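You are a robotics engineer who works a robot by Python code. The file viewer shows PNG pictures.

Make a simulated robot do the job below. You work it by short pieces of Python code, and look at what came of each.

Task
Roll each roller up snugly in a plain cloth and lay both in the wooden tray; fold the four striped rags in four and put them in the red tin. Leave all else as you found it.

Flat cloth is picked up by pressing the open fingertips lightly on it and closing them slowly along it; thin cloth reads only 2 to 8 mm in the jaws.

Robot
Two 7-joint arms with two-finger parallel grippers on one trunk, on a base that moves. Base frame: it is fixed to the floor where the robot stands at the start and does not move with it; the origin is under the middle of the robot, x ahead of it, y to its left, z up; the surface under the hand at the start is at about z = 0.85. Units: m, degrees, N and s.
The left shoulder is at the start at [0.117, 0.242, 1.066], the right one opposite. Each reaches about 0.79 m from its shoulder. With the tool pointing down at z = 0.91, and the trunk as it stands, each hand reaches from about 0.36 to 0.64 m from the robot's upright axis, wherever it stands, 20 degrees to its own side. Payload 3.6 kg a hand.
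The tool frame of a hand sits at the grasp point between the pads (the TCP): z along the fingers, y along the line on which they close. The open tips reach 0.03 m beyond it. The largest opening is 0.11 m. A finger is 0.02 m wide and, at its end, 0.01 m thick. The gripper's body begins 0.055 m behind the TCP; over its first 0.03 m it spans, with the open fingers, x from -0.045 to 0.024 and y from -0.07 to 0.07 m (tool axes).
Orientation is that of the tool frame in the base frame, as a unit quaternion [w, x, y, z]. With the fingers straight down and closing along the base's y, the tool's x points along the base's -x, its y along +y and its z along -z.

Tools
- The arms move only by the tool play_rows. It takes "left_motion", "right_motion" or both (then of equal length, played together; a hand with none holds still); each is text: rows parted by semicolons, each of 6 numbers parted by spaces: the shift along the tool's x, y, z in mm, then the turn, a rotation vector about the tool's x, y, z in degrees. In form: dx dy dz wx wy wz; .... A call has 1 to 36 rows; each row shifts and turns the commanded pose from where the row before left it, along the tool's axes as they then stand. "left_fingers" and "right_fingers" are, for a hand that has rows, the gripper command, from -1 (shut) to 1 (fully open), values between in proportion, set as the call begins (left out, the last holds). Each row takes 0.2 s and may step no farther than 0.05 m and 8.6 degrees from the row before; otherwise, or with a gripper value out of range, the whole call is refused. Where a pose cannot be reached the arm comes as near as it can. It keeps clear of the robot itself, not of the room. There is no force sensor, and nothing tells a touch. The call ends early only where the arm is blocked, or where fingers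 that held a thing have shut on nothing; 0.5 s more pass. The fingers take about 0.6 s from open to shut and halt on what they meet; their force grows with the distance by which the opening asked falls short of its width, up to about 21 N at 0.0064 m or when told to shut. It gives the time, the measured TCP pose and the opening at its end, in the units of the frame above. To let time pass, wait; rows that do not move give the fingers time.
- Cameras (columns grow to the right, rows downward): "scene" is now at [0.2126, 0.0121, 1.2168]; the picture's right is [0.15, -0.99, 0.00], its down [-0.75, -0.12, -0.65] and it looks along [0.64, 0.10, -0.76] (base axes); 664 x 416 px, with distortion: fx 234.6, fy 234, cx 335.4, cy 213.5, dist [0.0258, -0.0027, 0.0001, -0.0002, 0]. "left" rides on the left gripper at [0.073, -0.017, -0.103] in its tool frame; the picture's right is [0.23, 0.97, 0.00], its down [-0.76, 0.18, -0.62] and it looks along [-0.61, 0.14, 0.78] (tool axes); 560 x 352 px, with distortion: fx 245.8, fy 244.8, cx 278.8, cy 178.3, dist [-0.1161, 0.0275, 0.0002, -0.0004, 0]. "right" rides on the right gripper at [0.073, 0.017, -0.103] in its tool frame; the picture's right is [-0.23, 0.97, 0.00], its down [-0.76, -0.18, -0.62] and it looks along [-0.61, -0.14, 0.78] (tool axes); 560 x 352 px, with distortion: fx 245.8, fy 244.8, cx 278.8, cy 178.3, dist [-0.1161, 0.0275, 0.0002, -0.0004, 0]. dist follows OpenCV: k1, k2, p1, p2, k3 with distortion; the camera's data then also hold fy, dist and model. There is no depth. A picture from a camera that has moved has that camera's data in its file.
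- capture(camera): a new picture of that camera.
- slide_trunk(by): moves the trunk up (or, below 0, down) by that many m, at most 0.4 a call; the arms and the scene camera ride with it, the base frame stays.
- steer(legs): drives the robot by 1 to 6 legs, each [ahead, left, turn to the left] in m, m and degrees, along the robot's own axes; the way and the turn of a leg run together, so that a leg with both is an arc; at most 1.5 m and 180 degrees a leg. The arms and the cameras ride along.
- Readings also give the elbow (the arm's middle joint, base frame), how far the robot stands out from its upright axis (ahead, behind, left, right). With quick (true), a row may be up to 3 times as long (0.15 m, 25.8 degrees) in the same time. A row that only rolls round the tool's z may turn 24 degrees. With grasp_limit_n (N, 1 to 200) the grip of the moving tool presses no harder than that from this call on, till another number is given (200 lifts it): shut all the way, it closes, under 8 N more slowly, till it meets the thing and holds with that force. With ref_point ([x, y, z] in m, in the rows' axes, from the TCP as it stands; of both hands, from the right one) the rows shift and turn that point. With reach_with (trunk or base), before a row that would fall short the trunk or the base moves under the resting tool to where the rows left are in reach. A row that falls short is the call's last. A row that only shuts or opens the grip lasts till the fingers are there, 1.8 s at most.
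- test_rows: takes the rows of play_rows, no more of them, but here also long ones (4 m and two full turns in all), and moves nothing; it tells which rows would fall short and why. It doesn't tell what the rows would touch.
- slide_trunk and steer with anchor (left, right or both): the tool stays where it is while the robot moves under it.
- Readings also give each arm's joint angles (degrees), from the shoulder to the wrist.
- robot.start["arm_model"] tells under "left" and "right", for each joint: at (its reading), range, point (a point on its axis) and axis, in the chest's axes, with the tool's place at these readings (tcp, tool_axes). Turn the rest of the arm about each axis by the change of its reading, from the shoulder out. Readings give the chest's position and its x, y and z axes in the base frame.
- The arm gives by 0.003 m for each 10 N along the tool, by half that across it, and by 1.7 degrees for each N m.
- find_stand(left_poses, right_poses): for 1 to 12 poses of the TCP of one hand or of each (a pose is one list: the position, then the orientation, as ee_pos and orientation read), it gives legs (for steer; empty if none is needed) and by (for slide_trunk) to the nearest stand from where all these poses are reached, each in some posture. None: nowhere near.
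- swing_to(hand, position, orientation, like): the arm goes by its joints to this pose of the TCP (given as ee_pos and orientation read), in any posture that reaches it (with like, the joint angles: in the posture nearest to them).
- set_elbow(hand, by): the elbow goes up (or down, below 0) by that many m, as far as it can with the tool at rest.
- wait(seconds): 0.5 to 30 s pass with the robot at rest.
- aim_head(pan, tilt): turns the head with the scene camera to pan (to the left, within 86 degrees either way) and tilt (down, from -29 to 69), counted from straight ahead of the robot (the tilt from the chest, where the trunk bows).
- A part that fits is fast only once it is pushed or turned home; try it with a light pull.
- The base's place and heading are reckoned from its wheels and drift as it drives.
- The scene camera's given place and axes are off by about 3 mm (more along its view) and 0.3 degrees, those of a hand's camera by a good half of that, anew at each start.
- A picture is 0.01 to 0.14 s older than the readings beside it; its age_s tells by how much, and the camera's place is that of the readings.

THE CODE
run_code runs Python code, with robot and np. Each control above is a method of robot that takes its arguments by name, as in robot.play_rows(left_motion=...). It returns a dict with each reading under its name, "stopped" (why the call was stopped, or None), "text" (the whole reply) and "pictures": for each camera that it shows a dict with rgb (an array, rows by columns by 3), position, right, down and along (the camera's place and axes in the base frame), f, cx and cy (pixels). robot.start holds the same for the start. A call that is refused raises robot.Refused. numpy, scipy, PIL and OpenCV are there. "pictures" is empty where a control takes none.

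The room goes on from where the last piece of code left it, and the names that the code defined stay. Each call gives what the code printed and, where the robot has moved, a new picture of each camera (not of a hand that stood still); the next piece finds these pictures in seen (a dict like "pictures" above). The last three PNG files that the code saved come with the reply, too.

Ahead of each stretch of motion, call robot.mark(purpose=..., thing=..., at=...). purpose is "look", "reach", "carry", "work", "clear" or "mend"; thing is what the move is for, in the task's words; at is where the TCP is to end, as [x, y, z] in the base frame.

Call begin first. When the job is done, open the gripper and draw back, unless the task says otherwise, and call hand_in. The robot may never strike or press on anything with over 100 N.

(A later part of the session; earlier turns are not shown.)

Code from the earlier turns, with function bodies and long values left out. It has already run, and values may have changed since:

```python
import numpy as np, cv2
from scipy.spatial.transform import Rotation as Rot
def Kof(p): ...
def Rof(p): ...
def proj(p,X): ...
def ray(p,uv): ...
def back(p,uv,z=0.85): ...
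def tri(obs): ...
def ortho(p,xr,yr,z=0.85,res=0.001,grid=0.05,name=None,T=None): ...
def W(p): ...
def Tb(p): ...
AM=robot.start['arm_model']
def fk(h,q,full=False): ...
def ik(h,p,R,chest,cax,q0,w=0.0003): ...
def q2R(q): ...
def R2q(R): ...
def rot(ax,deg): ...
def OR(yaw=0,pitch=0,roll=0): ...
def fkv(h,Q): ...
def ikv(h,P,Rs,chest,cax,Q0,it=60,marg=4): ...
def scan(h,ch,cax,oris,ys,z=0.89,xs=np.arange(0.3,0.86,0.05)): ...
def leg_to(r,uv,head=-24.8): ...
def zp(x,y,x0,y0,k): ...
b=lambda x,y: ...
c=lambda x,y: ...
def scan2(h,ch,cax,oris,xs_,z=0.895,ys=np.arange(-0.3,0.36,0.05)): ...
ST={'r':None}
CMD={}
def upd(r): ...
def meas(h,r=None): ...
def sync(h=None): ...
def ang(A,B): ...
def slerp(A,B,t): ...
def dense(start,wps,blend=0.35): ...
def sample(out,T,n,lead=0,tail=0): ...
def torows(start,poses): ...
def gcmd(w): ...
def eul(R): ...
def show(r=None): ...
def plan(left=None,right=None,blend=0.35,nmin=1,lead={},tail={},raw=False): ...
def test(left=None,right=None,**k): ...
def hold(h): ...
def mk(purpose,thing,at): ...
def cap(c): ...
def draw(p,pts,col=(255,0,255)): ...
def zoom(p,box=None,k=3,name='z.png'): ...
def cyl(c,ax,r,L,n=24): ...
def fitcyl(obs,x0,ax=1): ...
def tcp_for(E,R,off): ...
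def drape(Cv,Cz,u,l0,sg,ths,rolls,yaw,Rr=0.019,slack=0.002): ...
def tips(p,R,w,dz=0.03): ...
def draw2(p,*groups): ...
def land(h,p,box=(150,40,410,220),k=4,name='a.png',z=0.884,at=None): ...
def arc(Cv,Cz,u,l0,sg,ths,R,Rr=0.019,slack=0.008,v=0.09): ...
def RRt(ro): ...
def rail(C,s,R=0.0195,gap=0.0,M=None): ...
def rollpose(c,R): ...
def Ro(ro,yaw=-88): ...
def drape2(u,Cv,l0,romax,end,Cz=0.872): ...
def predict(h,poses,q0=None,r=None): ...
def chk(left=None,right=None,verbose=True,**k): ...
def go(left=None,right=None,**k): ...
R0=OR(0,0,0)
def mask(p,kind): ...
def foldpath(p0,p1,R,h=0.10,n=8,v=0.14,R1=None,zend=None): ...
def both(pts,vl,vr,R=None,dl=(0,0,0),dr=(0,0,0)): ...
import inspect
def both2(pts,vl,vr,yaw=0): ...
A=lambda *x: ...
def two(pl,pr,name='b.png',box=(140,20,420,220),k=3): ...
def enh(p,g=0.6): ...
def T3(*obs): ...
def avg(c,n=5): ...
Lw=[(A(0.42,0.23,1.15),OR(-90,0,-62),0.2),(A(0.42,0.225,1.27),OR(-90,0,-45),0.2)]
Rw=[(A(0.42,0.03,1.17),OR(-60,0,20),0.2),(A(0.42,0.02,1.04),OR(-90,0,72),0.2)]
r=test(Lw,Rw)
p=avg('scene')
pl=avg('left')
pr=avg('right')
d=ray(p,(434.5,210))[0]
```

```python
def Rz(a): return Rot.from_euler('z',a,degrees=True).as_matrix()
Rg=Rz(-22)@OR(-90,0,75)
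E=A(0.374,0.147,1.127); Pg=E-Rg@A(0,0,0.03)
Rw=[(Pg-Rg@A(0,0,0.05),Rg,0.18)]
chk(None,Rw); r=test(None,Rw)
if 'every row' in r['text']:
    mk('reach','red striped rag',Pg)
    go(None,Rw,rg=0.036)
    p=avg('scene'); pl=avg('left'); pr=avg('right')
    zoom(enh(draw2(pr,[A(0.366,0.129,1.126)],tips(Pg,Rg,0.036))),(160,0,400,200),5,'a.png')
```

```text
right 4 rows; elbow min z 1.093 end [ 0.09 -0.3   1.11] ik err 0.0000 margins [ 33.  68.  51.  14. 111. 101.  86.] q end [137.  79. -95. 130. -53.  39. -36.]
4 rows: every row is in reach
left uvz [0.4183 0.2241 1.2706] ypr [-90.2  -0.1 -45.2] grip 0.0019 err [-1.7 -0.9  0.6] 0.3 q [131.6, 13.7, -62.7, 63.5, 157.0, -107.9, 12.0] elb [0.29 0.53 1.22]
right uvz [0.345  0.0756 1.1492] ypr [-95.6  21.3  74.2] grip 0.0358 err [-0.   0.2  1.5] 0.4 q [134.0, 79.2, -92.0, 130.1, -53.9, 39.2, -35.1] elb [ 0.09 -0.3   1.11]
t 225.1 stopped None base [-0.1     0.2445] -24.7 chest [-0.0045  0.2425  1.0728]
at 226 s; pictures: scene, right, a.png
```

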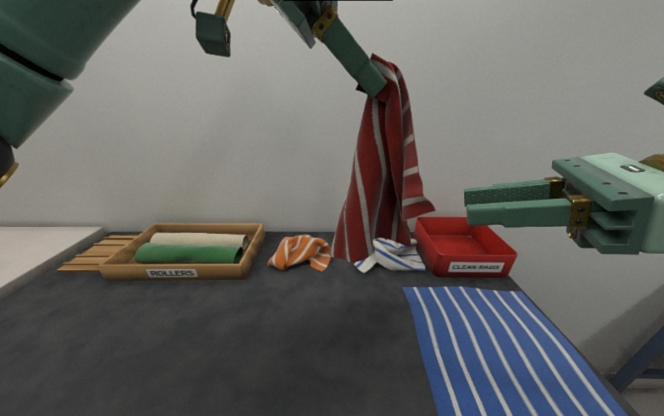

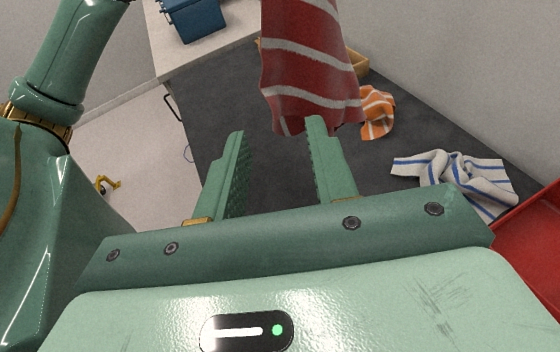

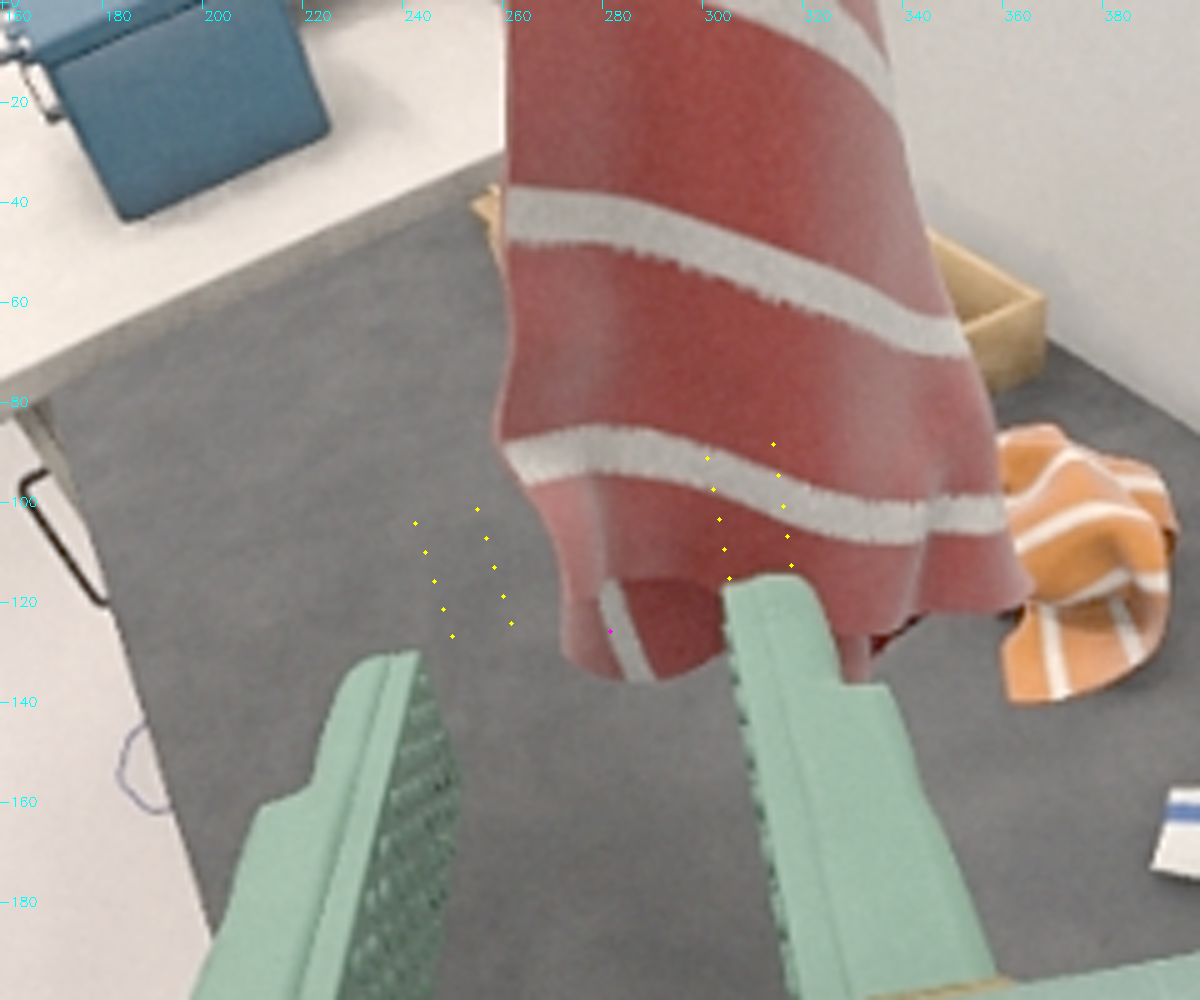

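```python
go(None,[(Pg+Rg@A(0,0,0.003),Rg,0.1)])
pr0=cap('right')
go(None,[(Pg+Rg@A(0,0,0.0035),Rg,0.1)],rg=0.0,nmin=2)
p=avg('scene'); pr=cap('right'); two(pr0,pr,box=(160,0,400,200),k=3.5)
zoom(enh(p),(330,40,540,280),4,'a.png')
```

```text
left uvz [0.418  0.2242 1.2709] ypr [-90.2  -0.2 -45.1] grip 0.0019 err [-2.  -0.8  0.9] 0.3 q [131.6, 13.6, -62.7, 63.4, 157.1, -108.0, 12.0] elb [0.29 0.53 1.22]
right uvz [0.3643 0.1237 1.1343] ypr [-96.1  21.2  73.9] grip 0.0358 err [0.1 0.9 0.3] 0.2 q [136.5, 69.7, -99.5, 130.1, -59.7, 27.8, -24.0] elb [ 0.13 -0.28  1.13]
t 227.3 stopped None base [-0.1     0.2445] -24.7 chest [-0.0047  0.2425  1.0727]
left uvz [0.418  0.2242 1.2708] ypr [-90.2  -0.1 -45.2] grip 0.0019 err [-2.  -0.8  0.8] 0.3 q [131.6, 13.7, -62.7, 63.4, 157.1, -108.0, 12.0] elb [0.29 0.53 1.22]
right uvz [0.3649 0.1234 1.1352] ypr [-96.1  21.3  74. ] grip 0.0019 err [0.5 0.2 1.3] 0.3 q [136.5, 69.7, -99.4, 129.9, -59.5, 28.0, -24.1] elb [ 0.13 -0.28  1.13]
t 228.2 stopped None base [-0.1     0.2445] -24.7 chest [-0.0047  0.2425  1.0727]
at 229 s; pictures: scene, right, b.png, a.png
```

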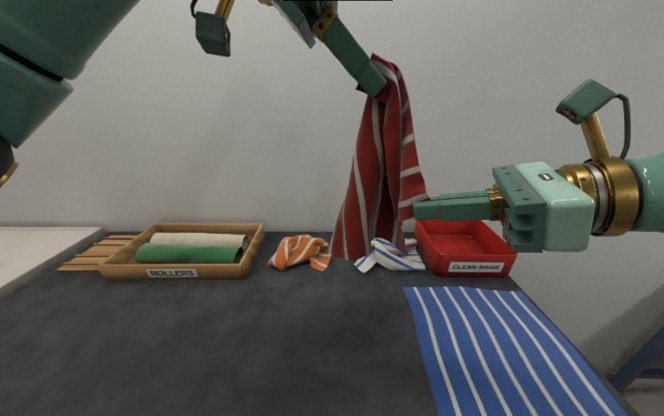

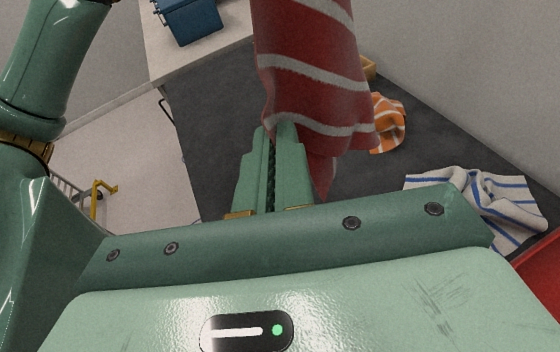

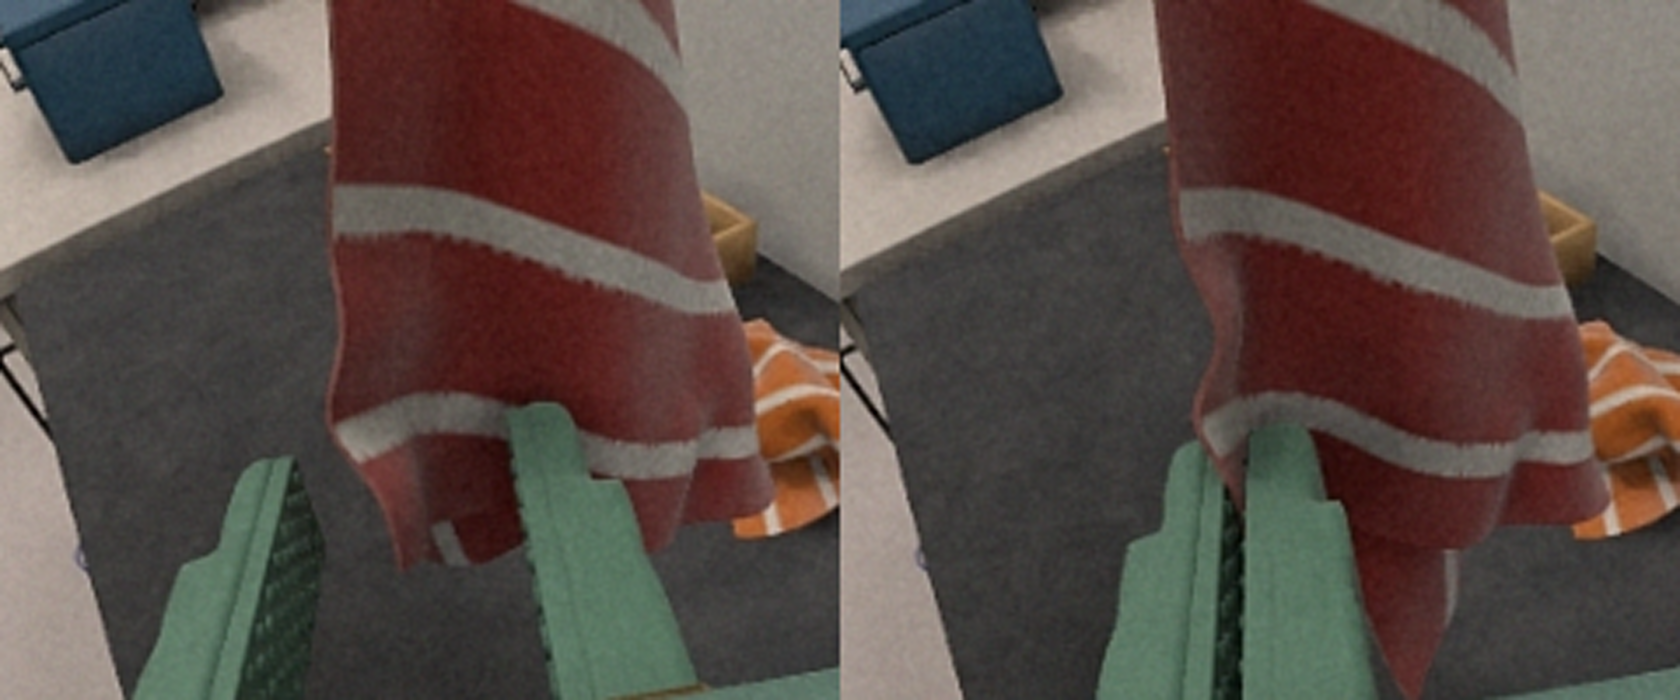

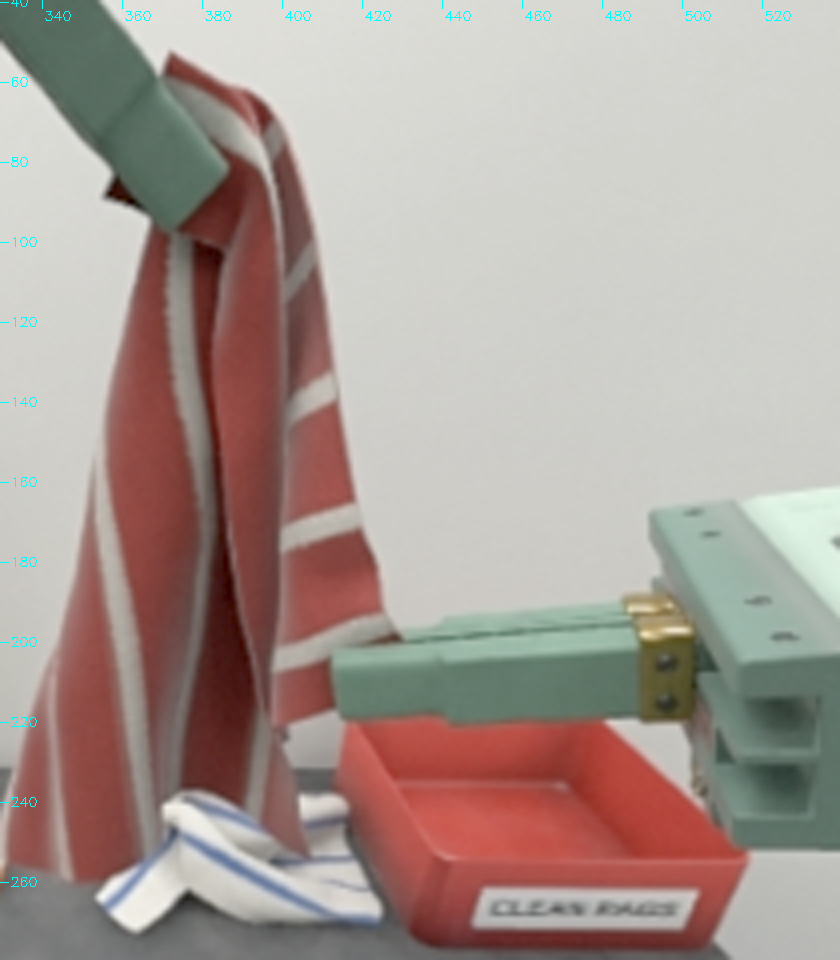

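```python
def TP(E,R): return np.array(E)-R@A(0,0,0.03)
Rl=OR(-90,0,-8); Rr=OR(-90,0,8)
Lw=[(TP((0.41,0.27,1.215),OR(-90,0,-10)),OR(-90,0,-10),0.12),(TP((0.40,0.335,1.15),Rl),Rl,0.1)]
Rw=[(TP((0.40,0.128,1.15),Rr),Rr,0.1)]
chk(Lw,Rw); r=test(Lw,Rw)
if 'every row' in r['text']:
    mk('work','red striped rag',Lw[-1][0])
    go(Lw,Rw)
    p=avg('scene'); pl=avg('left'); pr=avg('right')
    zoom(enh(p),(200,100,500,400),3,'a.png')
```

```text
left 9 rows; elbow min z 1.192 end [0.28 0.59 1.19] ik err 0.0533 margins [ 35.  29.  80.  55.   1.  12. 129.] q end [ 128.   25.  -67.   83.  163. -141.   34.]
right 9 rows; elbow min z 1.149 end [ 0.2 -0.1  1.3] ik err 0.0000 margins [12. 47. 33. 19. 87. 49. 94.] q end [ 158.   24. -114.   80.  -77.  115.  -78.]
9 rows: left hand would fall short: row 3, 4, 5 (row 3: joint 5 at its end (1 is at the shoulder); short by 0.01 m and 6.0 degrees; another posture of the arm reaches the last pose; with reach_with the robot looks for a place from which the rows are in reach)
at 229 s; pictures: scene
```

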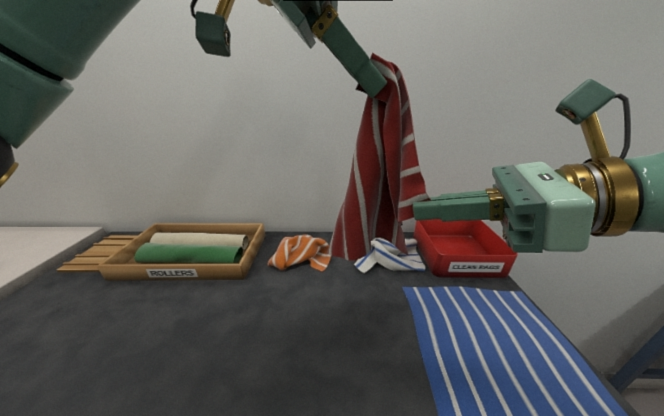

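```python
for ro,pi,u in ((-8,0,0.40),(-15,0,0.40),(-22,0,0.40),(-15,10,0.40),(-15,0,0.36),(-8,10,0.37)):
    Rl=OR(-90,pi,ro); Rr=OR(-90,pi,-ro)
    Lw=[(TP((u,0.335,1.14),Rl),Rl,0.1)]
    Rw=[(TP((u,0.128,1.14),Rr),Rr,0.1)]
    print(ro,pi,u); chk(Lw,None); r=test(Lw,Rw)
```

```text
-8 0 0.4
left 8 rows; elbow min z 1.195 end [0.25 0.6  1.23] ik err 0.0335 margins [ 31.  38.  62.  61.   1.  28. 141.] q end [ 139.   28.  -85.   83.  163. -124.   18.]
9 rows: left hand would fall short: row 5, 6, 7, 8, 9 (row 5: joint 5 at its end (1 is at the shoulder); short by 0.005 m and 2.0 degrees; another posture of the arm reaches the last pose; with reach_with the robot looks for a place from which the rows are in reach)
-15 0 0.4
left 8 rows; elbow min z 1.188 end [0.26 0.62 1.22] ik err 0.0177 margins [ 34.  39.  65.  59.   1.  31. 143.] q end [ 136.   30.  -82.   85.  163. -121.   17.]
8 rows: left hand would fall short: row 6, 7, 8 (row 6: joint 5 at its end (1 is at the shoulder); short by 0.014 m and 3.0 degrees; another posture of the arm reaches the last pose; with reach_with the robot looks for a place from which the rows are in reach)
-22 0 0.4
left 8 rows; elbow min z 1.178 end [0.27 0.62 1.18] ik err 0.0043 margins [ 39.  39.  78.  57.   1.  36. 147.] q end [ 127.   31.  -68.   87.  163. -127.   23.]
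8 rows: every row is in reach
-15 10 0.4
left 8 rows; elbow min z 1.211 end [0.26 0.62 1.21] ik err 0.0000 margins [ 35.  39.  71.  52.   7.  42. 149.] q end [ 135.   31.  -76.   92.  156. -122.   23.]
8 rows: every row is in reach
-15 0 0.36
left 9 rows; elbow min z 1.190 end [0.24 0.64 1.22] ik err 0.0265 margins [ 30.  39.  64.  49.   1.  36. 141.] q end [ 140.   35.  -83.   95.  163. -115.   18.]
9 rows: left hand would fall short: row 6, 7, 8, 9 (row 6: joint 5 at its end (1 is at the shoulder); short by 0.008 m and 2.0 degrees; another posture of the arm reaches the last pose; with reach_with the robot looks for a place from which the rows are in reach)
-8 10 0.37
left 9 rows; elbow min z 1.217 end [0.24 0.61 1.23] ik err 0.0000 margins [ 30.  39.  67.  48.   2.  38. 143.] q end [ 140.   30.  -80.   96.  162. -126.   29.]
9 rows: every row is in reach
at 229 s; pictures: scene
```

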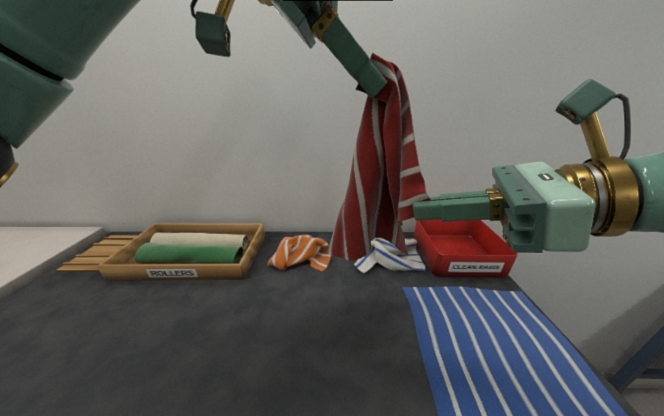

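```python
Rl=OR(-90,13,-10); Rr=OR(-90,13,10)
Lw=[(TP((0.40,0.335,1.14),Rl),Rl,0.1)]
Rw=[(TP((0.40,0.128,1.14),Rr),Rr,0.1)]
chk(Lw,Rw); r=test(Lw,Rw)
if 'every row' in r['text']:
    mk('work','red striped rag',Lw[-1][0])
    go(Lw,Rw)
    p=avg('scene'); pl=avg('left'); pr=avg('right')
    zoom(enh(p),(200,100,500,400),3,'a.png')
```

```text
left 9 rows; elbow min z 1.216 end [0.25 0.61 1.22] ik err 0.0000 margins [ 33.  39.  68.  51.   7.  40. 147.] q end [ 137.   29.  -79.   93.  155. -124.   25.]
right 9 rows; elbow min z 1.149 end [ 0.18 -0.14  1.29] ik err 0.0000 margins [  9.  54.  35.  18.  85.  66. 111.] q end [ 161.   31. -112.   95.  -79.   98.  -61.]
9 rows: every row is in reach
left uvz [0.3922 0.3392 1.1694] ypr [-90.2  13.   -9.7] grip 0.0019 err [-1.1 -0.9  0.6] 0.4 q [137.6, 29.3, -78.6, 93.5, 155.7, -124.4, 25.4] elb [0.25 0.61 1.22]
right uvz [0.393  0.1231 1.1702] ypr [-90.3  13.    9.8] grip 0.0019 err [-0.2  0.2  1.4] 0.3 q [155.5, 32.7, -103.3, 94.9, -87.4, 104.9, -60.4] elb [ 0.2  -0.14  1.28]
t 231.7 stopped None base [-0.1001  0.2445] -24.7 chest [-0.0047  0.2424  1.0729]
at 237 s; pictures: scene, right, left, a.png
```

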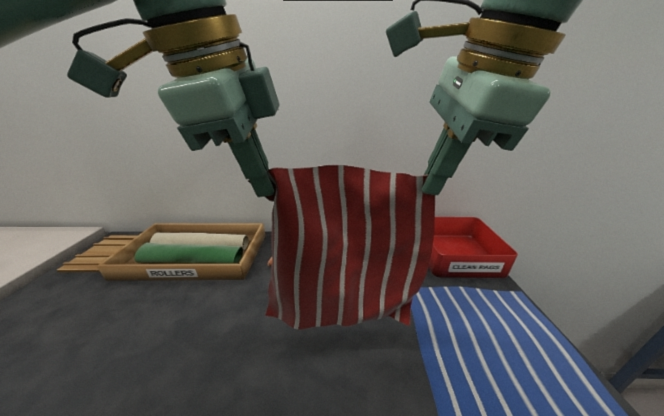

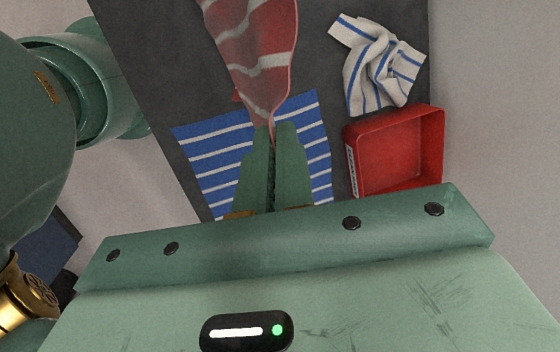

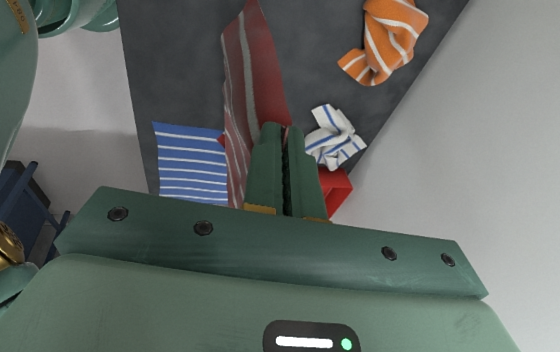

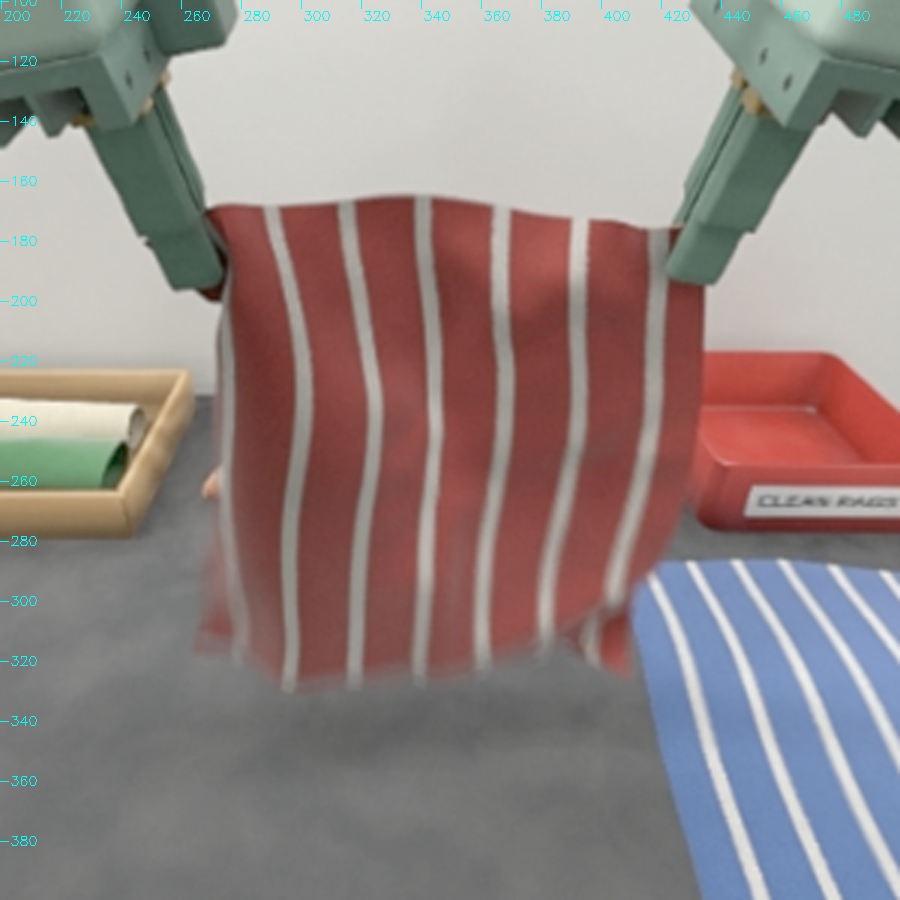

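```python
def fake(ub,vb,dz=0):
    r=dict(ST['r']); b=Tb(r['robot x, y, heading'][:2]+[0])
    r['chest position']=list(W(Tb(r['chest position'])+A(ub-b[0],vb-b[1],dz))); return r
def pth(start,wps,n=None):
    o,T=dense(start,wps); return sample(o,T,max(2,int(np.ceil(T[-1]/0.2))))
def rep(h,start,wps,r,q0,tag=''):
    ps=pth(start,wps); qs,el,er=predict(h,ps,q0,r); rg=np.array(AM[h]['range'])
    m=np.minimum(qs-rg[:,0],rg[:,1]-qs).min(0)
    print(tag,h,'err %.4f'%er.max(),'marg',np.round(m),'elb min z %.2f'%el[:,2].min(),'elb end',np.round(el[-1],2),'q',np.round(qs[-1]))
    return ps[-1],qs[-1]
for ub,vb,dz in ((-0.02,-0.06,0),(-0.02,0.0,0),(-0.02,0.0,0.1),(-0.02,0.04,0.1),(-0.02,-0.06,0.1)):
    print('---',ub,vb,dz)
    r=fake(ub,vb,dz); b=Tb(ST['r']['robot x, y, heading'][:2]+[0]); sh=A(ub-b[0],vb-b[1],dz)
    for h,v,ro in (('left',0.045,-10),('right',-0.187,10)):
        s=(CMD[h][0]+sh,CMD[h][1]); R1=OR(-90,13,ro); R2=OR(-90,20,0)
        s,q=rep(h,s,[(TP((0.36,v,1.11),R1),R1),(TP((0.5,v,0.98),R1),R1),(TP((0.385,v,0.865),R2),R2)],r,ST['r'][h+'_joint angles'],'zlay')
    Rc=OR(0,0,70)
    s,q=rep('right',s,[(A(0.42,-0.25,0.95),OR(-45,0,40)),(A(0.43,-0.26,0.875),Rc),(TP((0.43,-0.178,0.853),Rc),Rc)],r,q,'clamp')
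    s,q=rep('right',s,[(A(0.45,-0.13,1.05),OR(0,0,20)),(A(0.5,-0.15,1.22),OR(0,0,0)),(A(0.64,-0.15,1.22),R0)],r,q,'carry')
    s,q=rep('right',s,[(A(0.64,-0.15,1.13),R0),(A(0.64,-0.03,1.01),R0),(A(0.64,-0.135,0.91),R0)],r,q,'tin')
```

```text
--- -0.02 -0.06 0
zlay left err 0.0000 marg [ 29.  56.  52.   3.   5.  43. 118.] elb min z 1.09 elb end [0.37 0.33 1.09] q [ 112.   33.  -95.  141.  109. -112.   54.]
zlay right err 0.0014 marg [ 11.  55.  29.   1.  38.  61. 118.] elb min z 1.20 elb end [ 0.34 -0.45  1.2 ] q [ 136.   32. -118.  143. -126.   82.   -2.]
clamp right err 0.0156 marg [32. 62. 27.  1. 40. 81.  1.] elb min z 0.87 elb end [ 0.19 -0.53  0.87] q [  33.   48.  -24.  116.  -90.   75. -171.]
carry right err 0.0923 marg [12. 30. 27. 23. 45. 22.  1.] elb min z 0.89 elb end [ 0.32 -0.32  1.28] q [ 151.    7. -120.   47.  -81.  111. -171.]
tin right err 0.0753 marg [22. 14. 25. 35. 73. 55.  1.] elb min z 1.13 elb end [ 0.4  -0.3   1.13] q [ 120.    3. -118.   48.  -91.   97. -171.]
--- -0.02 0.0 0
zlay left err 0.0000 marg [ 29.  43.  50.  10.   8.  44. 113.] elb min z 1.12 elb end [0.39 0.32 1.12] q [ 115.   20.  -97.  134.  110. -108.   59.]
zlay right err 0.0194 marg [  9.  62.  26.   1.  38.  58. 115.] elb min z 1.18 elb end [ 0.3  -0.45  1.18] q [ 136.   46. -121.  143. -126.   84.  -18.]
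clamp right err 0.0569 marg [30. 66. 25.  1. 42. 81.  1.] elb min z 0.90 elb end [ 0.15 -0.5   0.9 ] q [  25.   58.  -15.  115.  -82.   74. -171.]
carry right err 0.0985 marg [16. 40. 37. 24. 44. 23.  1.] elb min z 0.92 elb end [ 0.33 -0.31  1.27] q [ 148.   17. -110.   53.  -96.  115. -171.]
tin right err 0.0814 marg [25. 24. 28. 45. 67. 50.  1.] elb min z 1.14 elb end [ 0.4  -0.29  1.14] q [ 122.   13. -119.   57.  -90.   94. -171.]
--- -0.02 0.0 0.1
zlay left err 0.0000 marg [ 35.  43.  43.  14.  12.  45. 113.] elb min z 1.12 elb end [0.39 0.32 1.12] q [  98.   20. -104.  130.   90. -110.   59.]
zlay right err 0.0036 marg [ 15.  62.  16.   1.  11.  63. 117.] elb min z 1.21 elb end [ 0.34 -0.44  1.21] q [ 120.   43. -131.  143. -153.   81.   -3.]
clamp right err 0.1077 marg [34. 71.  6.  1. 15. 93.  1.] elb min z 1.01 elb end [ 0.13 -0.51  1.01] q [  19.   62.  -26.  109.  -81.   58. -171.]
carry right err 0.0602 marg [22. 39. 24. 24. 44. 30.  1.] elb min z 1.03 elb end [ 0.34 -0.3   1.35] q [ 146.   16. -123.   58.  -83.  104. -171.]
tin right err 0.0455 marg [28. 22. 21. 41. 71. 62.  1.] elb min z 1.18 elb end [ 0.41 -0.28  1.18] q [ 111.   12. -119.   54.  -93.   84. -167.]
--- -0.02 0.04 0.1
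zlay left err 0.0000 marg [ 34.  34.  41.  20.  12.  45. 111.] elb min z 1.13 elb end [0.4  0.31 1.13] q [ 101.   11. -106.  124.   92. -107.   61.]
zlay right err 0.0090 marg [ 14.  63.  14.   1.  11.  62. 116.] elb min z 1.20 elb end [ 0.29 -0.44  1.2 ] q [ 120.   54. -133.  143. -153.   79.  -13.]
clamp right err 0.1206 marg [34. 66.  8.  1. 17. 79.  1.] elb min z 1.01 elb end [ 0.11 -0.47  1.01] q [  11.   61.  -15.  108.  -83.   63. -171.]
carry right err 0.0689 marg [21. 47. 35. 25. 38. 24.  1.] elb min z 1.04 elb end [ 0.34 -0.3   1.33] q [ 141.   24. -112.   62.  -99.  110. -171.]
tin right err 0.0541 marg [32. 29. 27. 49. 65. 56.  1.] elb min z 1.19 elb end [ 0.4  -0.27  1.19] q [ 112.   17. -120.   58.  -93.   83. -169.]
--- -0.02 -0.06 0.1
zlay left err 0.0000 marg [ 35.  56.  47.   6.  11.  44. 119.] elb min z 1.10 elb end [0.36 0.33 1.1 ] q [  92.   34. -100.  138.   87. -112.   53.]
zlay right err 0.0000 marg [ 16.  50.  18.   4.  15.  63. 119.] elb min z 1.22 elb end [ 0.38 -0.42  1.22] q [ 120.   27. -129.  140. -149.   81.    8.]
clamp right err 0.0785 marg [34. 57.  4.  3. 15. 87.  1.] elb min z 0.94 elb end [ 0.15 -0.51  0.94] q [  23.   43.  -22.  111. -102.   72. -171.]
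carry right err 0.0538 marg [23. 30. 24. 24. 41. 26.  1.] elb min z 0.99 elb end [ 0.35 -0.32  1.35] q [ 144.    7. -123.   52.  -80.  106. -171.]
tin right err 0.0396 marg [30. 11. 23. 29. 72. 60.  1.] elb min z 1.17 elb end [ 0.41 -0.29  1.17] q [ 109.    2. -119.   46.  -92.   86. -166.]
at 237 s; pictures: none, as the robot has not moved
```

```python
for ub,vb,dz in ((-0.05,-0.06,0),(-0.05,-0.02,0),(-0.05,-0.10,0),(-0.08,-0.06,0),(-0.05,-0.06,0.05)):
    print('---',ub,vb,dz)
    r=fake(ub,vb,dz); b=Tb(ST['r']['robot x, y, heading'][:2]+[0]); sh=A(ub-b[0],vb-b[1],dz)
    for h,v,ro in (('left',0.045,-10),('right',-0.187,10)):
        s=(CMD[h][0]+sh,CMD[h][1]); R1=OR(-90,13,ro); R2=OR(-90,20,0)
        s,q=rep(h,s,[(TP((0.36,v,1.11),R1),R1),(TP((0.5,v,0.98),R1),R1),(TP((0.385,v,0.865),R2),R2)],r,ST['r'][h+'_joint angles'],'zlay')
    Rc=OR(-180,0,70)
    s,q=rep('right',s,[(A(0.42,-0.25,0.95),OR(-135,0,40)),(A(0.43,-0.26,0.875),Rc),(TP((0.43,-0.178,0.853),Rc),Rc)],r,q,'clamp')
    R1=OR(-90,20,0); R2=OR(-90,28,0); R3=OR(-90,12,0)
    s,q=rep('right',s,[(A(0.45,-0.13,1.05),OR(-170,0,20)),(A(0.47,-0.1,1.2),OR(-120,10,0)),(TP((0.585,-0.08,1.19),R1),R1)],r,q,'carry')
    s,q=rep('right',s,[(TP((0.585,-0.08,1.10),R1),R1),(TP((0.70,-0.08,0.98),R2),R2),(TP((0.595,-0.08,0.875),R3),R3)],r,q,'tin')
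```

```text
--- -0.05 -0.06 0
zlay left err 0.0000 marg [ 31.  57.  55.   8.   7.  43. 124.] elb min z 1.08 elb end [0.34 0.33 1.08] q [ 109.   35.  -92.  136.  108. -112.   48.]
zlay right err 0.0000 marg [ 13.  56.  28.   6.  39.  61. 118.] elb min z 1.19 elb end [ 0.31 -0.45  1.19] q [ 135.   33. -119.  138. -125.   81.   -8.]
clamp right err 0.0000 marg [ 36.  62.  30.   8.  45.  86. 150.] elb min z 1.03 elb end [ 0.23 -0.57  1.03] q [  94.   63. -102.  108.  -33.   46.  -18.]
carry right err 0.0000 marg [10. 11. 22. 25. 79. 46. 76.] elb min z 1.06 elb end [ 0.29 -0.22  1.27] q [ 150.  -12. -125.   27.  -85.  118.  -96.]
tin right err 0.0000 marg [20. 18. 24. 43. 75. 59. 91.] elb min z 1.17 elb end [ 0.36 -0.29  1.17] q [ 127.    1. -123.   66.  -88.   76.  -55.]
--- -0.05 -0.02 0
zlay left err 0.0000 marg [ 31.  49.  52.  13.   8.  44. 121.] elb min z 1.10 elb end [0.36 0.33 1.1 ] q [ 111.   26.  -95.  131.  109. -110.   51.]
zlay right err 0.0000 marg [ 11.  62.  26.   3.  36.  60. 116.] elb min z 1.18 elb end [ 0.29 -0.45  1.18] q [ 136.   42. -121.  141. -128.   82.  -14.]
clamp right err 0.0000 marg [ 35.  71.  28.   6.  43.  85. 142.] elb min z 1.04 elb end [ 0.21 -0.54  1.04] q [ 100.   66. -109.  106.  -29.   52.  -26.]
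carry right err 0.0000 marg [ 8. 21. 24. 31. 80. 52. 80.] elb min z 1.07 elb end [ 0.29 -0.23  1.29] q [ 153.   -2. -123.   40.  -84.  112.  -92.]
tin right err 0.0000 marg [18. 25. 23. 51. 74. 62. 92.] elb min z 1.17 elb end [ 0.36 -0.28  1.17] q [ 128.    8. -124.   72.  -89.   75.  -55.]
--- -0.05 -0.1 0
zlay left err 0.0000 marg [ 31.  59.  58.   5.   5.  42. 130.] elb min z 1.07 elb end [0.31 0.33 1.07] q [ 106.   44.  -89.  139.  108. -113.   42.]
zlay right err 0.0000 marg [ 14.  47.  30.  10.  41.  62. 120.] elb min z 1.20 elb end [ 0.33 -0.44  1.2 ] q [ 135.   24. -117.  134. -123.   80.   -3.]
clamp right err 0.0000 marg [ 36.  53.  32.  12.  46.  87. 159.] elb min z 1.01 elb end [ 0.25 -0.59  1.01] q [ 90.  58. -96. 110. -38.  40.  -8.]
carry right err 0.0085 marg [11.  2. 20.  9. 78. 40. 69.] elb min z 1.05 elb end [ 0.29 -0.21  1.24] q [ 146.  -21. -127.   11.  -86.  124. -103.]
tin right err 0.0041 marg [23.  9. 24. 29. 76. 54. 86.] elb min z 1.16 elb end [ 0.36 -0.29  1.16] q [ 125.   -5. -123.   58.  -87.   79.  -56.]
--- -0.08 -0.06 0
zlay left err 0.0000 marg [ 32.  57.  57.  14.   8.  43. 131.] elb min z 1.07 elb end [0.31 0.33 1.07] q [ 106.   35.  -90.  130.  107. -112.   41.]
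zlay right err 0.0000 marg [ 14.  56.  28.  12.  40.  62. 119.] elb min z 1.19 elb end [ 0.28 -0.45  1.19] q [ 134.   33. -119.  132. -124.   79.  -13.]
clamp right err 0.0000 marg [ 37.  61.  30.  14.  46.  87. 147.] elb min z 1.02 elb end [ 0.22 -0.56  1.02] q [ 93.  59. -99. 101. -34.  50. -19.]
carry right err 0.0165 marg [13.  7. 18. 12. 77. 37. 72.] elb min z 1.06 elb end [ 0.27 -0.2   1.25] q [ 147.  -14. -128.   19.  -82.  117. -100.]
tin right err 0.0012 marg [26.  6. 20. 10. 80. 52. 77.] elb min z 1.12 elb end [ 0.33 -0.26  1.15] q [ 124.   -3. -126.   54.  -84.   78.  -64.]
--- -0.05 -0.06 0.05
zlay left err 0.0000 marg [ 34.  57.  52.   9.  11.  44. 125.] elb min z 1.09 elb end [0.34 0.33 1.09] q [ 100.   35.  -95.  135.   98. -111.   47.]
zlay right err 0.0000 marg [ 15.  53.  23.   7.  28.  63. 120.] elb min z 1.21 elb end [ 0.33 -0.44  1.21] q [ 128.   30. -124.  137. -136.   79.   -2.]
clamp right err 0.0000 marg [ 43.  60.  26.   9.  35.  89. 143.] elb min z 1.05 elb end [ 0.24 -0.56  1.05] q [  87.   60. -101.  103.  -31.   45.  -26.]
carry right err 0.0000 marg [11. 19. 24. 31. 83. 62. 93.] elb min z 1.09 elb end [ 0.29 -0.26  1.33] q [ 151.   -4. -122.   48.  -81.  102.  -79.]
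tin right err 0.0000 marg [ 21.  19.  20.  47.  76.  70. 102.] elb min z 1.19 elb end [ 0.37 -0.28  1.19] q [ 123.    0. -127.   66.  -87.   70.  -51.]
at 237 s; pictures: none, as the robot has not moved
```

```python
p=cap('scene')
print([np.round(Tb(back(p,uv,0.0)),2) for uv in [(612,385),(660,330)]])
r=ST['r']; print({k:v for k,v in r.items() if 'stand' in k.lower() or 'out' in k.lower()})
print(r['text'][:1500])
zoom(enh(p),(460,180,664,416),4,'a.png')
```

```text
[array([[ 0.75, -1.06,  0.  ]]), array([[ 1.04, -1.62,  0.  ]])]
{"left joints allow a turn about the tool's z of": [220.0, -170.0], "right joints allow a turn about the tool's z of": [230.0, -110.0], 'stands out': [0.54, 0.3, 0.44, 0.46]}
t: 231.7
left_ee_pos: [0.4983, 0.1434, 1.1694]
left_orientation: [0.14, 0.83, 0.54, -0.01]
left_grip_width: 0.0019
left_joint angles: [137.6, 29.3, -78.6, 93.5, 155.7, -124.4, 25.4]
left_elbow: [0.4862, 0.45, 1.2249]
right_ee_pos: [0.4084, -0.0531, 1.1702]
right_orientation: [0.049, 0.841, 0.523, 0.133]
right_grip_width: 0.0019
right_joint angles: [155.5, 32.7, -103.3, 94.9, -87.4, 104.9, -60.4]
right_elbow: [0.1201, -0.213, 1.276]
left joints allow a turn about the tool's z of: [220.0, -170.0]
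right joints allow a turn about the tool's z of: [230.0, -110.0]
trunk travel left (down, up): [-0.186, 0.577]
robot x, y, heading: [0.0117, 0.2639, -24.7]
stands out: [0.54, 0.3, 0.44, 0.46]
chest position: [0.0974, 0.222, 1.0729]
chest axes: [[0.8752, -0.4026, -0.2682], [0.418, 0.9084, 0.0003], [0.2436, -0.1123, 0.9634]]
head pan, tilt: [-0.1, 28.1]
at 237 s; pictures: a.png
```

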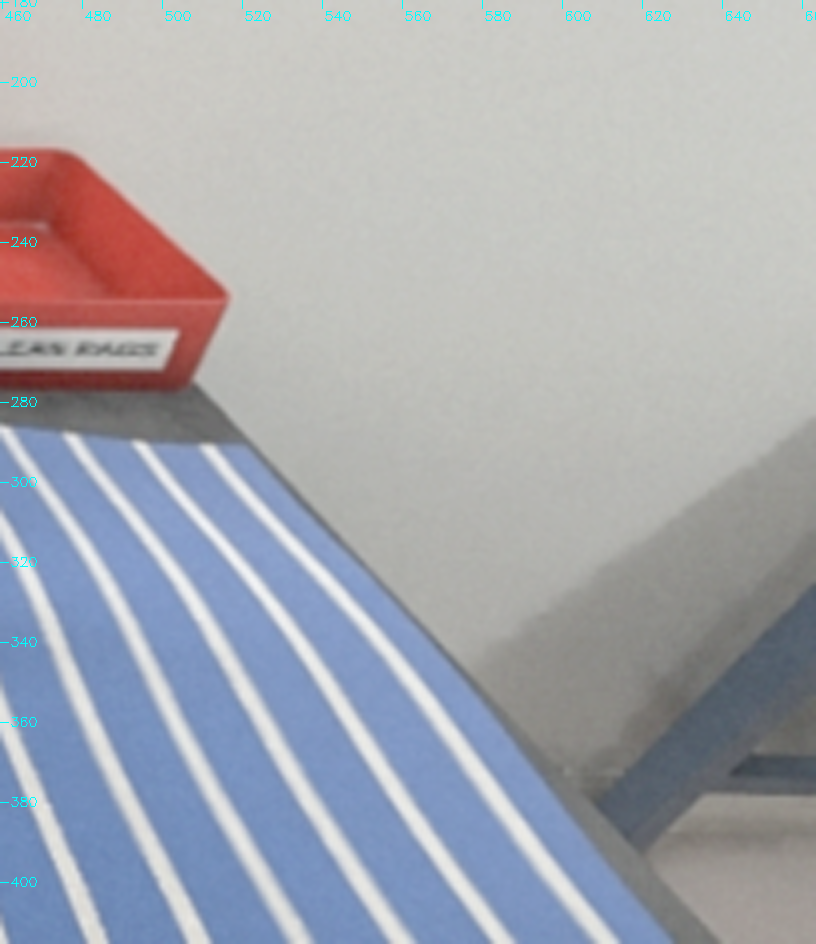

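```python
mk('look','red striped rag',CMD['left'][0])
upd(robot.aim_head(pan=0,tilt=60))
p=avg('scene',3)
zoom(enh(p),(100,200,600,416),3,'a.png')
ortho(enh(p),(-0.2,0.5),(-0.5,0.8),z=0.03,res=0.001,T=W,name='b.png',grid=0.1)
```

```text
at 238 s; pictures: scene, a.png, b.png
```

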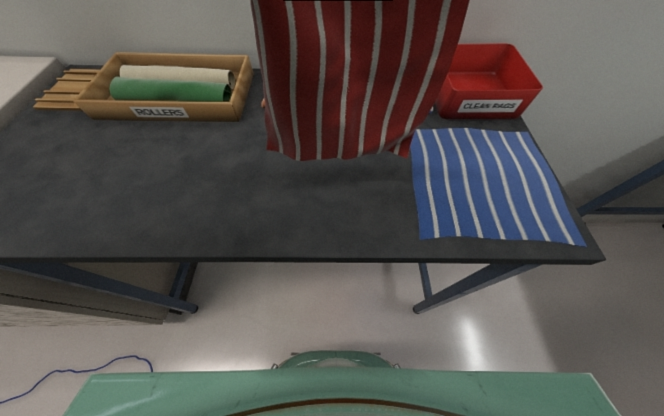

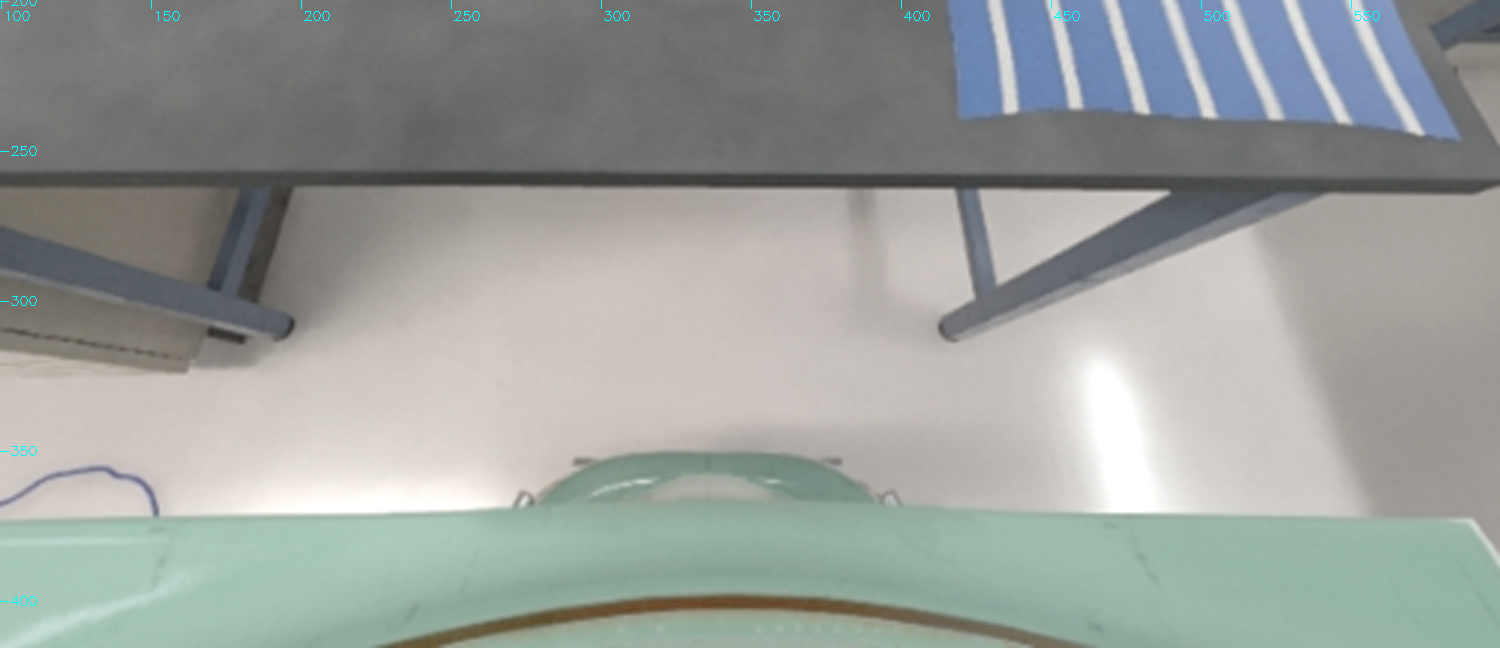

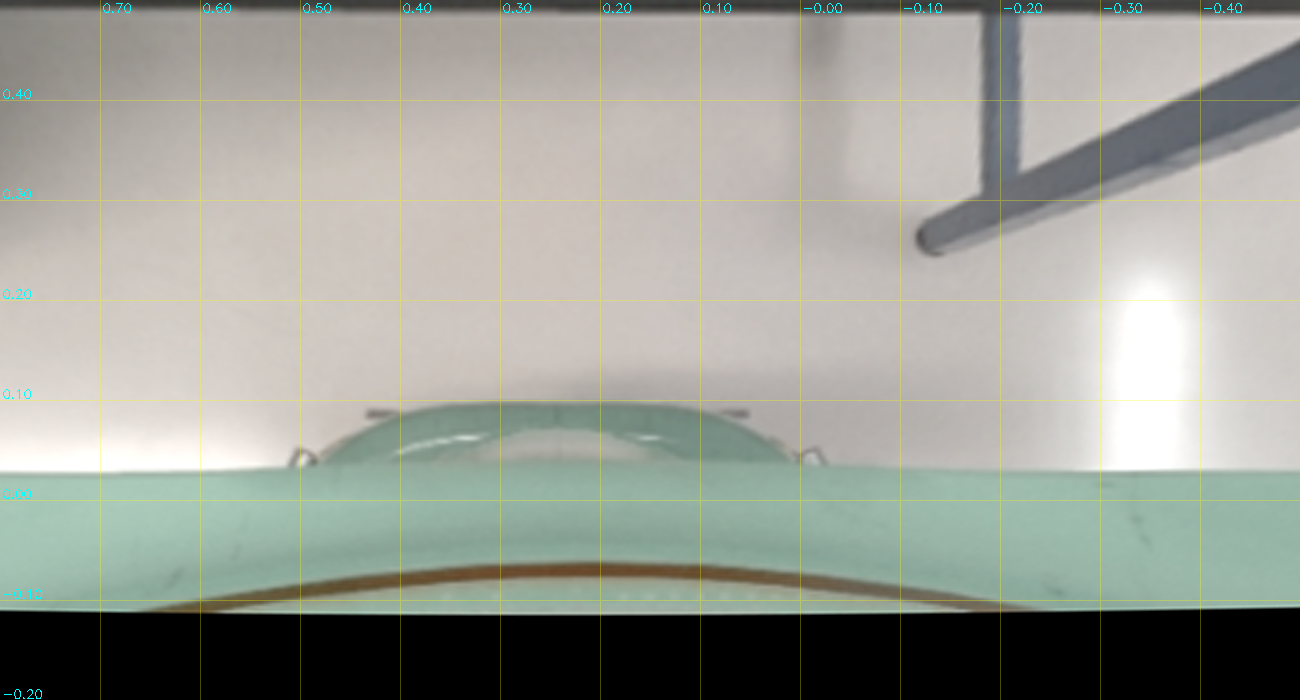

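```python
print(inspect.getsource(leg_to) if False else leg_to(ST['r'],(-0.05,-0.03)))
lg=leg_to(ST['r'],(-0.05,-0.03))
mk('carry','red striped rag',CMD['right'][0]+A(0.05,-0.2745,0))
r=upd(robot.steer(legs=[list(map(float,lg))] if np.ndim(lg)==1 else lg)); sync(); show()
p=avg('scene',3); pr=avg('right',3); pl=avg('left',3)
ortho(enh(p),(0.2,0.78),(-0.3,0.3),z=0.851,res=0.0006,T=W,name='a.png',grid=0.05)
```

```text
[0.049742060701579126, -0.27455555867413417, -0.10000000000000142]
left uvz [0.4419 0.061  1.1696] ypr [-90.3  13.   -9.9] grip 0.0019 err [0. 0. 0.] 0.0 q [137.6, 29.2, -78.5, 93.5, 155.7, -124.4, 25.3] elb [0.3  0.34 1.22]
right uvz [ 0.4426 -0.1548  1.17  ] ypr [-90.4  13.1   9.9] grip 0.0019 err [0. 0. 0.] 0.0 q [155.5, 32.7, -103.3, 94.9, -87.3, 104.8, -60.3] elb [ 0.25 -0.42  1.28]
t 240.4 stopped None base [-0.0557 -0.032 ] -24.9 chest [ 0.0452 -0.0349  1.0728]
at 241 s; pictures: scene, right, left, a.png
```

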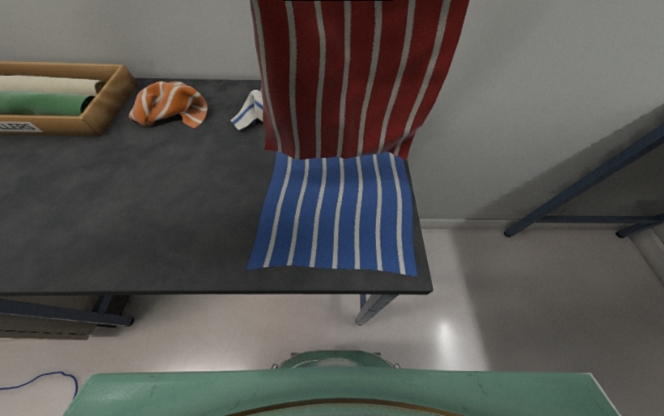

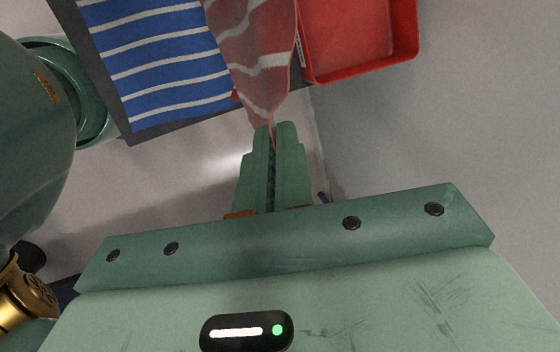

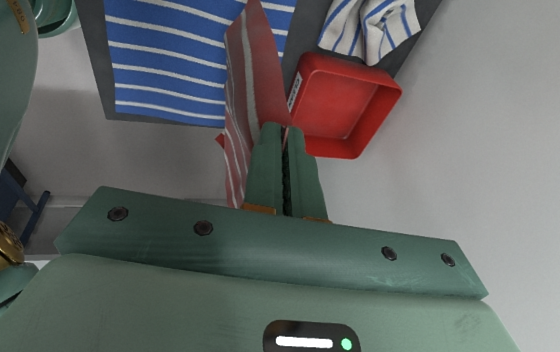

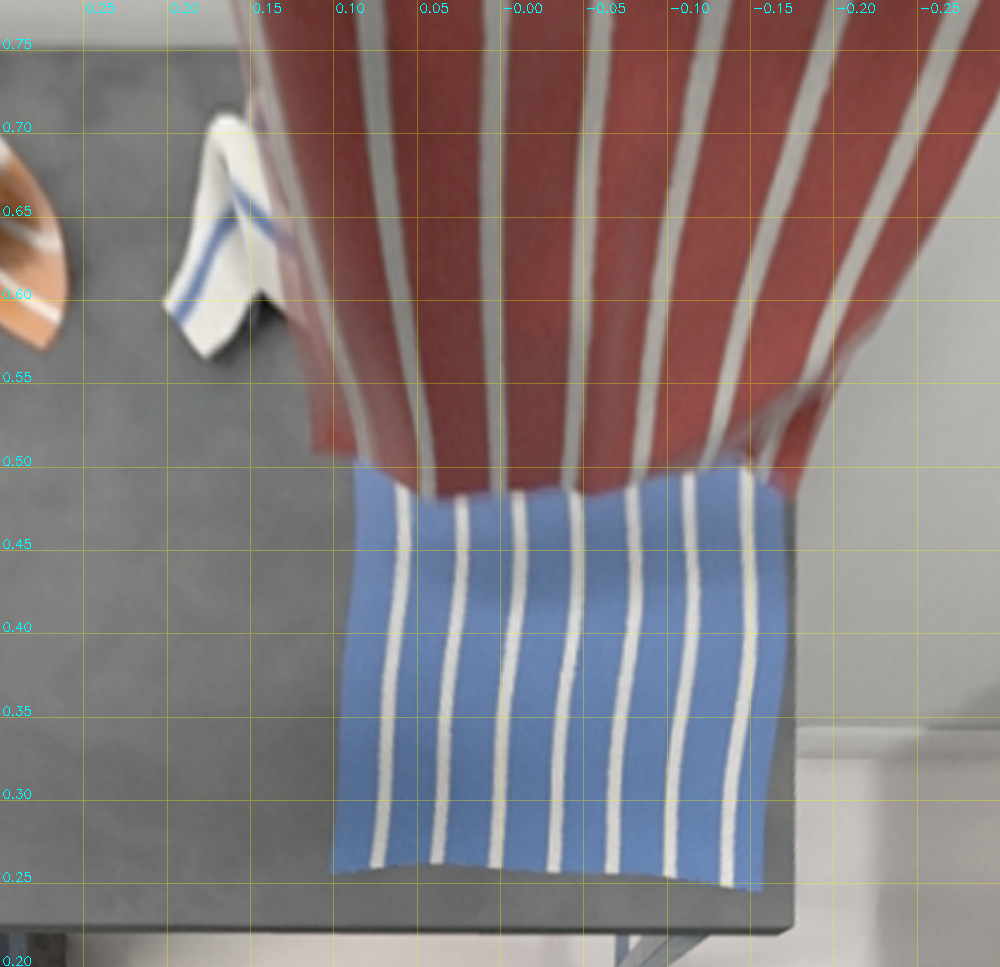

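```python
def hands(pts,vl,vr,dzl=0,dzr=0):
    L=[];Rr=[]
    for u,z,pit,ro,s in pts:
        for lst,v,sg,dz in ((L,vl,-1,dzl),(Rr,vr,1,dzr)):
            R=OR(-90,pit,sg*ro); lst.append((TP((u,v,z+dz),R),R,s))
    return L,Rr
VL,VR=0.034,-0.197
Lw,Rw=hands([(0.335,1.128,16,10,0.13),(0.375,1.098,15,8,0.12),(0.42,1.058,13,6,0.12),(0.492,0.985,10,5,0.10)],VL,VR)
chk(Lw,Rw,blend=0.25); r=test(Lw,Rw,blend=0.25)
if 'every row' in r['text']:
    mk('work','red striped rag',Rw[-1][0])
    go(Lw,Rw,blend=0.25)
    p=avg('scene',2); pr=avg('right',2); pl=avg('left',2)
    ortho(enh(p),(0.2,0.62),(-0.3,0.15),z=0.854,res=0.0005,T=W,name='a.png',grid=0.02)
```

```text
left 15 rows; elbow min z 1.136 end [0.35 0.32 1.14] ik err 0.0000 margins [ 26.  49.  65.  28.   6.  42. 132.] q end [ 118.   26.  -82.   97.  133. -115.   22.]
right 15 rows; elbow min z 1.210 end [ 0.28 -0.45  1.21] ik err 0.0000 margins [  6.  59.  35.  23.  68.  58. 115.] q end [ 141.   38. -112.  104.  -96.   91.  -57.]
15 rows: every row is in reach
left uvz [0.4865 0.0381 1.0139] ypr [-90.   10.1  -5.1] grip 0.0019 err [-0.3  1.5 -0.5] 0.2 q [118.0, 25.7, -82.1, 97.8, 133.0, -114.9, 21.7] elb [0.35 0.32 1.14]
right uvz [ 0.4866 -0.1989  1.0144] ypr [-90.1   9.9   5. ] grip 0.0019 err [-0.2  0.6 -0. ] 0.2 q [132.7, 40.4, -101.1, 103.9, -105.6, 99.7, -57.8] elb [ 0.29 -0.46  1.18]
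t 244.5 stopped None base [-0.0558 -0.0316] -24.9 chest [ 0.0445 -0.0339  1.074 ]
at 245 s; pictures: scene, right, left, a.png
```

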